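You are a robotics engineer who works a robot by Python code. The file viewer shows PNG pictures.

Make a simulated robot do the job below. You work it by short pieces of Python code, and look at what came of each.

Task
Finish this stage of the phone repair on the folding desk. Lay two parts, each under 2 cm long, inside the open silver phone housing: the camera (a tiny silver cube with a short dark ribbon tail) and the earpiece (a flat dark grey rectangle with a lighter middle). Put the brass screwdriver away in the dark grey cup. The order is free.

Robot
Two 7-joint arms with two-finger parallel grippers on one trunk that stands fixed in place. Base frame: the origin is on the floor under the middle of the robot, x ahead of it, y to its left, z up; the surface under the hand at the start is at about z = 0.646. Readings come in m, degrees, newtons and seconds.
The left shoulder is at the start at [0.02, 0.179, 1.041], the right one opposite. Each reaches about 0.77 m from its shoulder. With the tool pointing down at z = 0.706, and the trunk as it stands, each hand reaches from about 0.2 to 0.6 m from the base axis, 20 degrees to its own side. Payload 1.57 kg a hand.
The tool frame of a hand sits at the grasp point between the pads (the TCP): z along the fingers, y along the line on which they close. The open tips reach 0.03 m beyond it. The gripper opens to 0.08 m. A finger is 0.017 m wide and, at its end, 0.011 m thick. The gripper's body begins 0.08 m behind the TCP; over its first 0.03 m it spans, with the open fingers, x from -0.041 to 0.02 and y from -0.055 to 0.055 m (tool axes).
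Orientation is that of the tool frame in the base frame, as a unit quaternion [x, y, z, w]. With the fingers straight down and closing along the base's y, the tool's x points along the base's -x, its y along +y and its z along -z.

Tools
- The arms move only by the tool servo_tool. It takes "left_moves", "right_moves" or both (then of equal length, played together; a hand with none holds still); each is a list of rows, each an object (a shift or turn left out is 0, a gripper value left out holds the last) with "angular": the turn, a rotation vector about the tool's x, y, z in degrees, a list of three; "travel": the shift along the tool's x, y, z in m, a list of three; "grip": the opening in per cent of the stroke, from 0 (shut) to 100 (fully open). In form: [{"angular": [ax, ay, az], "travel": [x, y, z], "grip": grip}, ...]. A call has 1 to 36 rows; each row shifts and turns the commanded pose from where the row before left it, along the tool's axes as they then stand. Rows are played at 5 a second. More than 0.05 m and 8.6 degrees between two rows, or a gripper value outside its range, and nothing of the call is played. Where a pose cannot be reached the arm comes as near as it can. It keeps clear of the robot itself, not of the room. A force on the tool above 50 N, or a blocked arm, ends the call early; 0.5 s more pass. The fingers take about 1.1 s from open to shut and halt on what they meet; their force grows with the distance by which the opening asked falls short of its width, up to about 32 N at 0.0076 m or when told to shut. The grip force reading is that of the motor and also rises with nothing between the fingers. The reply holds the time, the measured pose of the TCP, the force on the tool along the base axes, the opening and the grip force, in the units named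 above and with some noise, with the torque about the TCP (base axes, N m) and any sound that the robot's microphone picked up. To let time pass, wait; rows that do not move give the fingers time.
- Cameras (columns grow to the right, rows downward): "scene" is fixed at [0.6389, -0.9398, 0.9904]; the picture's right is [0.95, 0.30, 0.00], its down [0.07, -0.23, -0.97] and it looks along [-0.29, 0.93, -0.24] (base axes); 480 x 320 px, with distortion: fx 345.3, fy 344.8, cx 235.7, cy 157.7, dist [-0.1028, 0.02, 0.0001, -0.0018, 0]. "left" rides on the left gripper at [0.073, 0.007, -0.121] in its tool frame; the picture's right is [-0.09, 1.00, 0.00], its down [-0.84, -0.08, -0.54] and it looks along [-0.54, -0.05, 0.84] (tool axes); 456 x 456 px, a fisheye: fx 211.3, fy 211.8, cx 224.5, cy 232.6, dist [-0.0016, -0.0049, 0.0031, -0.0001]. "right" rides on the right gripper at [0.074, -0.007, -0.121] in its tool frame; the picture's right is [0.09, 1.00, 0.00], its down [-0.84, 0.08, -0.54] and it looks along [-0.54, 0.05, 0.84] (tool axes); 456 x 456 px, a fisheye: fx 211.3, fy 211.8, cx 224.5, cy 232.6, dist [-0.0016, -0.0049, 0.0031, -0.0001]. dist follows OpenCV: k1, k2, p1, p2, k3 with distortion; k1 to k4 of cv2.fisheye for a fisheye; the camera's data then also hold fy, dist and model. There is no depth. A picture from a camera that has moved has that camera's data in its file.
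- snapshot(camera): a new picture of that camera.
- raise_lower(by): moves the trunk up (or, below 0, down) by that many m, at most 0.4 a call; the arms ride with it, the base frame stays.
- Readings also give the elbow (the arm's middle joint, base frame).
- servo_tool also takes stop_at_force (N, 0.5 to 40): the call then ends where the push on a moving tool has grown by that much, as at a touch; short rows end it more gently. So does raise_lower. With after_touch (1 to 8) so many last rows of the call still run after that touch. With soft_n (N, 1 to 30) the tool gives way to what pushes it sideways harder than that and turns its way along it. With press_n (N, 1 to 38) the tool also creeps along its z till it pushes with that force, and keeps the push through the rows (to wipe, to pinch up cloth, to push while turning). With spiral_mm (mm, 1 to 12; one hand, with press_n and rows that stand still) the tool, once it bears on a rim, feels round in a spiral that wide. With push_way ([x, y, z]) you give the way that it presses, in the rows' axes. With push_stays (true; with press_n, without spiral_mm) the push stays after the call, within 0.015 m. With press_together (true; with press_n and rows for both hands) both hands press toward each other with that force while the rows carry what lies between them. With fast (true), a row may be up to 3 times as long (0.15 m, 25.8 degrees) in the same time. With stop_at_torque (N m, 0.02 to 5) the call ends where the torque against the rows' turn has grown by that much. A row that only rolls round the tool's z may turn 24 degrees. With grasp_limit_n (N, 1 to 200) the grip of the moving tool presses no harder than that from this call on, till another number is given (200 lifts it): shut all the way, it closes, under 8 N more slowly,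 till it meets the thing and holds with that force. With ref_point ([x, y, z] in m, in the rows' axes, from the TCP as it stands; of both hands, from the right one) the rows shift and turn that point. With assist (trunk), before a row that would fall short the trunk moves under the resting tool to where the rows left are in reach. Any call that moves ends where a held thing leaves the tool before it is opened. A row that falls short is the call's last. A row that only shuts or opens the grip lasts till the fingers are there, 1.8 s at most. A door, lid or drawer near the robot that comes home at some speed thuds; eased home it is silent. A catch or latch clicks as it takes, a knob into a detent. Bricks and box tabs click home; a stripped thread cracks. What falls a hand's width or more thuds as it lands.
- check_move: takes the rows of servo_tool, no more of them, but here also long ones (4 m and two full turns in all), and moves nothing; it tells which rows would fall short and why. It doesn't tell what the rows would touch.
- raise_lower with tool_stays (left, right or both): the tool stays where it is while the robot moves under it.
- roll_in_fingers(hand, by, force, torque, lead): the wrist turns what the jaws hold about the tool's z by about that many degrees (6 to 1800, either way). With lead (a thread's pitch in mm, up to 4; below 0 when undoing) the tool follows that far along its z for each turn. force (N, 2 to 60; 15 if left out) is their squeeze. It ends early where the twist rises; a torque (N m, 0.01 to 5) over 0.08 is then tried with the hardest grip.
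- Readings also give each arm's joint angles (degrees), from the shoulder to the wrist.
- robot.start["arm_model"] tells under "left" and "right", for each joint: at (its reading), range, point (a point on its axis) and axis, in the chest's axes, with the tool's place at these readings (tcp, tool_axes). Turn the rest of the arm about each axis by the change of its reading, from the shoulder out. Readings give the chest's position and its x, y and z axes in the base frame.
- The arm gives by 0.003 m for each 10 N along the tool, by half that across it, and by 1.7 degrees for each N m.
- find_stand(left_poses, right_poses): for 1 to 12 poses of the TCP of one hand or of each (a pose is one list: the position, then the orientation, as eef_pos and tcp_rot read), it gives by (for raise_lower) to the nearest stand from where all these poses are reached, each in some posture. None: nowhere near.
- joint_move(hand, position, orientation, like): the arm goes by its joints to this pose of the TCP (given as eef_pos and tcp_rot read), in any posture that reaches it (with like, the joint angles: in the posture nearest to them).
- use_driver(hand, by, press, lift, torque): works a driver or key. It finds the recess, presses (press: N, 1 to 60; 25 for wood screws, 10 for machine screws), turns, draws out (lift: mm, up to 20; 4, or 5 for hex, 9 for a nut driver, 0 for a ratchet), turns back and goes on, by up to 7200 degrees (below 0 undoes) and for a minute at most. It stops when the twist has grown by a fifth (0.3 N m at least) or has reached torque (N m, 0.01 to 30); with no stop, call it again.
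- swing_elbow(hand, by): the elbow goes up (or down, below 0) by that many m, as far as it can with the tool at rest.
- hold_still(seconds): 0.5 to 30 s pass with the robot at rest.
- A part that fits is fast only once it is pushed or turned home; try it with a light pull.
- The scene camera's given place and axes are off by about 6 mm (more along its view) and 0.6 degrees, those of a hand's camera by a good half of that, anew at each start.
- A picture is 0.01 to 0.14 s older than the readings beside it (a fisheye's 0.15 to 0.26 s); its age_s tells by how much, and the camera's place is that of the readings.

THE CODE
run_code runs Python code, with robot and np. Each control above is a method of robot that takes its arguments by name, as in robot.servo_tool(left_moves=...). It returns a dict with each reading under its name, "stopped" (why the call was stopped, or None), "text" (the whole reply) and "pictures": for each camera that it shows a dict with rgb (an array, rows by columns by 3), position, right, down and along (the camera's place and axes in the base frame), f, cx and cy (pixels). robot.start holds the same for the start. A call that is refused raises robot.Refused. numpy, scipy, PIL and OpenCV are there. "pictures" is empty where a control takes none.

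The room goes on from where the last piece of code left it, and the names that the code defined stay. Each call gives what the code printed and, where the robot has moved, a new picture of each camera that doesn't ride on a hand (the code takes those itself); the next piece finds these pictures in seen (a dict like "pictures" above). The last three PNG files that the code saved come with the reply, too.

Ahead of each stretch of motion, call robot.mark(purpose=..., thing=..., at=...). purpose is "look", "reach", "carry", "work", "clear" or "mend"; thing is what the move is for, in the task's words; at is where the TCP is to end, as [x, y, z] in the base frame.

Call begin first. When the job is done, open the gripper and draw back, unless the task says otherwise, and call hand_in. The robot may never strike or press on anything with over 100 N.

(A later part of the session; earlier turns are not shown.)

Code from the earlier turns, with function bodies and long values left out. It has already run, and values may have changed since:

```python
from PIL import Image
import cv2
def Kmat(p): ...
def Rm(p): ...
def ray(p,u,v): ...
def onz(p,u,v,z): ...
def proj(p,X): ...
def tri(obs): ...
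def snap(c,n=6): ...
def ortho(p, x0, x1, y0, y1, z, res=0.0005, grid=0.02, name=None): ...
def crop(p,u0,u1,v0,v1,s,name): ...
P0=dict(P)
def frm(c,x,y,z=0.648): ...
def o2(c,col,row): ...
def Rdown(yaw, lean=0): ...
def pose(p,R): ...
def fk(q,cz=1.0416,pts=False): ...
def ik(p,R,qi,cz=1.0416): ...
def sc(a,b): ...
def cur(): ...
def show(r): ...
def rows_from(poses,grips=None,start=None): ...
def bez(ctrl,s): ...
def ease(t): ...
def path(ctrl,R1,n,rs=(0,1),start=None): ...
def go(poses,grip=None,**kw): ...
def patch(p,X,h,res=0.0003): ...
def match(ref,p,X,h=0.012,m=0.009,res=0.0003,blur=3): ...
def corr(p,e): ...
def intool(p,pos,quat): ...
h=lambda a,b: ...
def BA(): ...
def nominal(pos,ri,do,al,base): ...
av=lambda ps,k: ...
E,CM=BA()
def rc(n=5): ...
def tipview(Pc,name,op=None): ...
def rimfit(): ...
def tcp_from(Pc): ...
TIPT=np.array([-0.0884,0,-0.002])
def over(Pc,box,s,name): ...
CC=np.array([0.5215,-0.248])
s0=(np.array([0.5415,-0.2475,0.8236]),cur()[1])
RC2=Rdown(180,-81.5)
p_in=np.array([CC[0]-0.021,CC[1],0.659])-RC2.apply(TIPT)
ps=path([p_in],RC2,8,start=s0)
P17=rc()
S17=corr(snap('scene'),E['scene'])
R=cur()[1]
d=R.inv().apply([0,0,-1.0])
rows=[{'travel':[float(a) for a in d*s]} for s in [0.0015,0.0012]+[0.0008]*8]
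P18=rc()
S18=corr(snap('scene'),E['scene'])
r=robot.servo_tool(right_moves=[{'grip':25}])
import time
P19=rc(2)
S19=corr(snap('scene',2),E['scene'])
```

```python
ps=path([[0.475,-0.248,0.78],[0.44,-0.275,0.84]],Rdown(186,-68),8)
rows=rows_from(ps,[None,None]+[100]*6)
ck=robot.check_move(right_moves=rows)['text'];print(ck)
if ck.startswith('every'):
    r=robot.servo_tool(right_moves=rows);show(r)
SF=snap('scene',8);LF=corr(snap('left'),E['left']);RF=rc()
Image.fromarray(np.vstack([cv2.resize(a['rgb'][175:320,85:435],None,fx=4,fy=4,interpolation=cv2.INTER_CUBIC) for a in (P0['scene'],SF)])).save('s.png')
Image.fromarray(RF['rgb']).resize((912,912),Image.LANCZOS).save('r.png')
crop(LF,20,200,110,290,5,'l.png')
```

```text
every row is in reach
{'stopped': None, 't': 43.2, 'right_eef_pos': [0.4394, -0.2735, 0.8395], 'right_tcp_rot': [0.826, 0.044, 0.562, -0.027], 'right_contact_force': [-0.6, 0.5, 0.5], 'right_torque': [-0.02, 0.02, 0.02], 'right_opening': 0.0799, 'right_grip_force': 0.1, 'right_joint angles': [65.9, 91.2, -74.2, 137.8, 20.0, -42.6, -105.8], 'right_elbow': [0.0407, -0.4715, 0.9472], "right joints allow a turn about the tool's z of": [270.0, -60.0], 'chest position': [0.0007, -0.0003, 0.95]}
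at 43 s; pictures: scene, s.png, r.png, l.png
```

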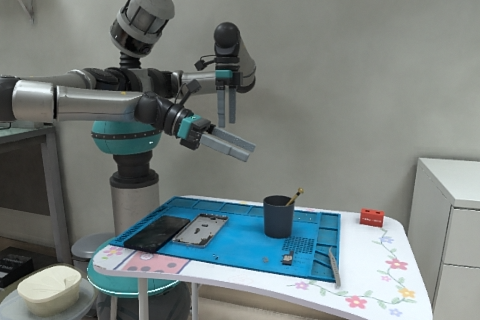

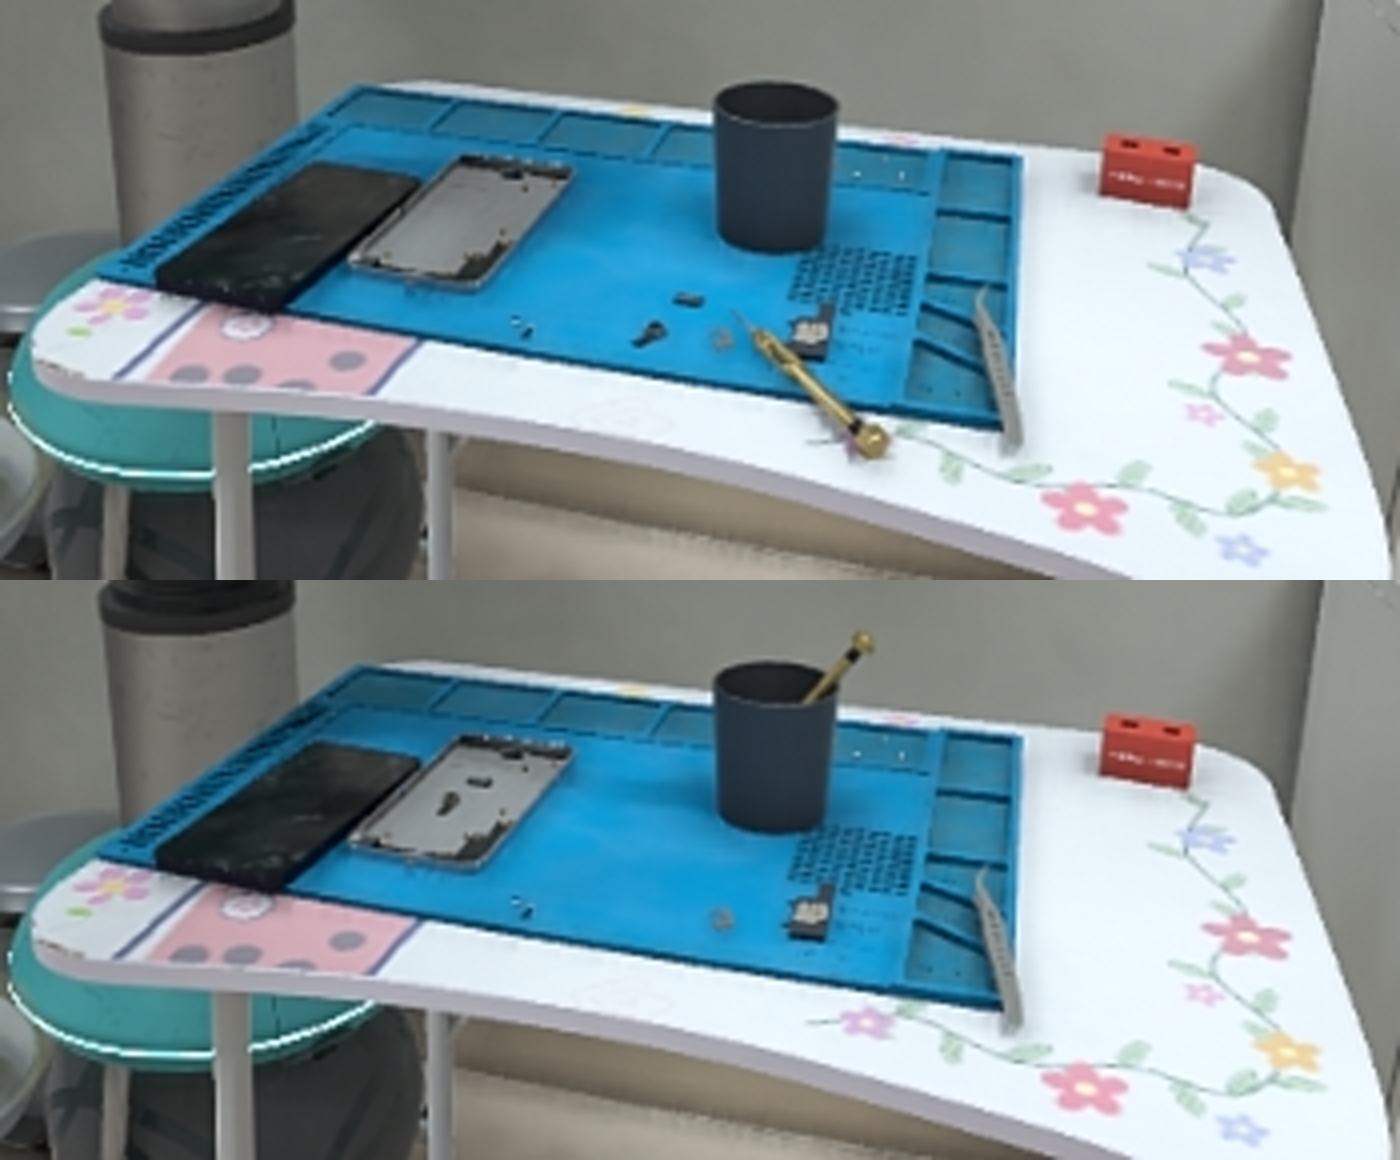

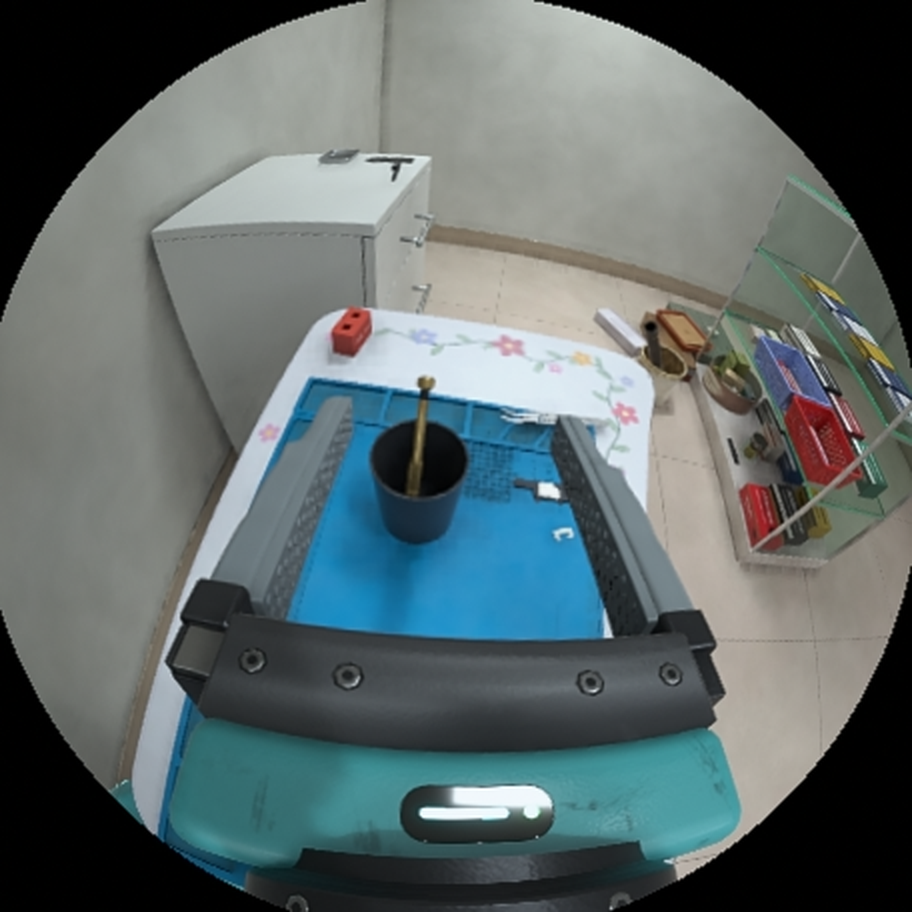

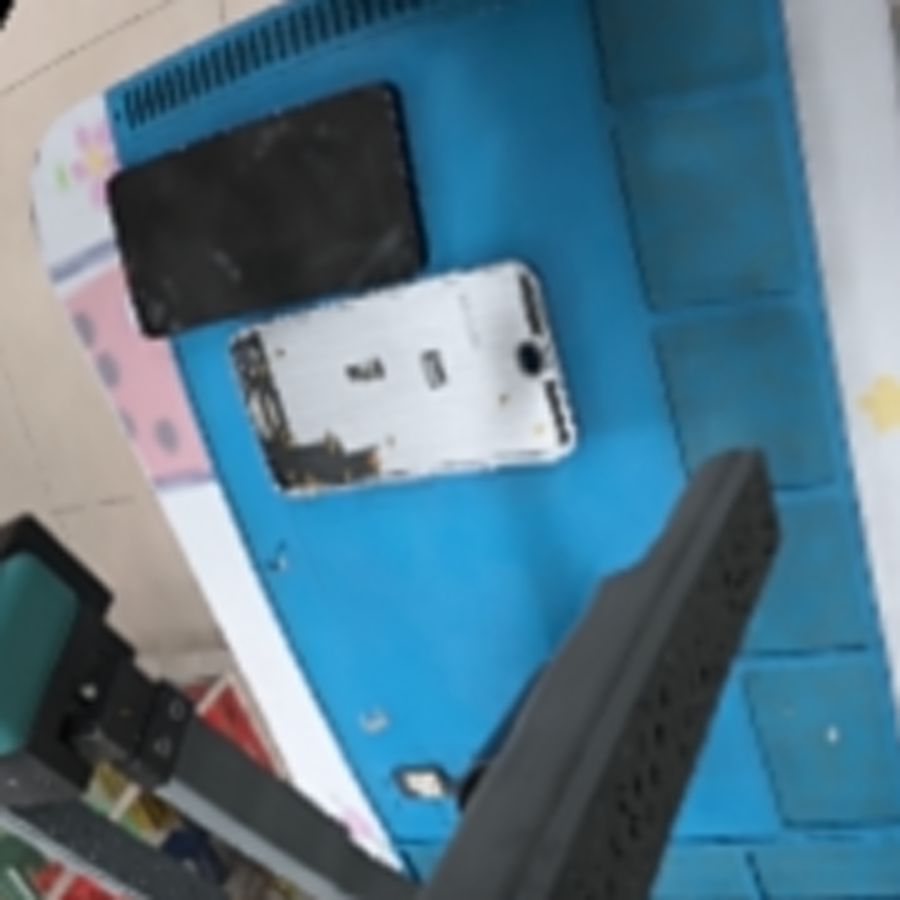

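Request:
hand_in()

```text
Handed in.
```

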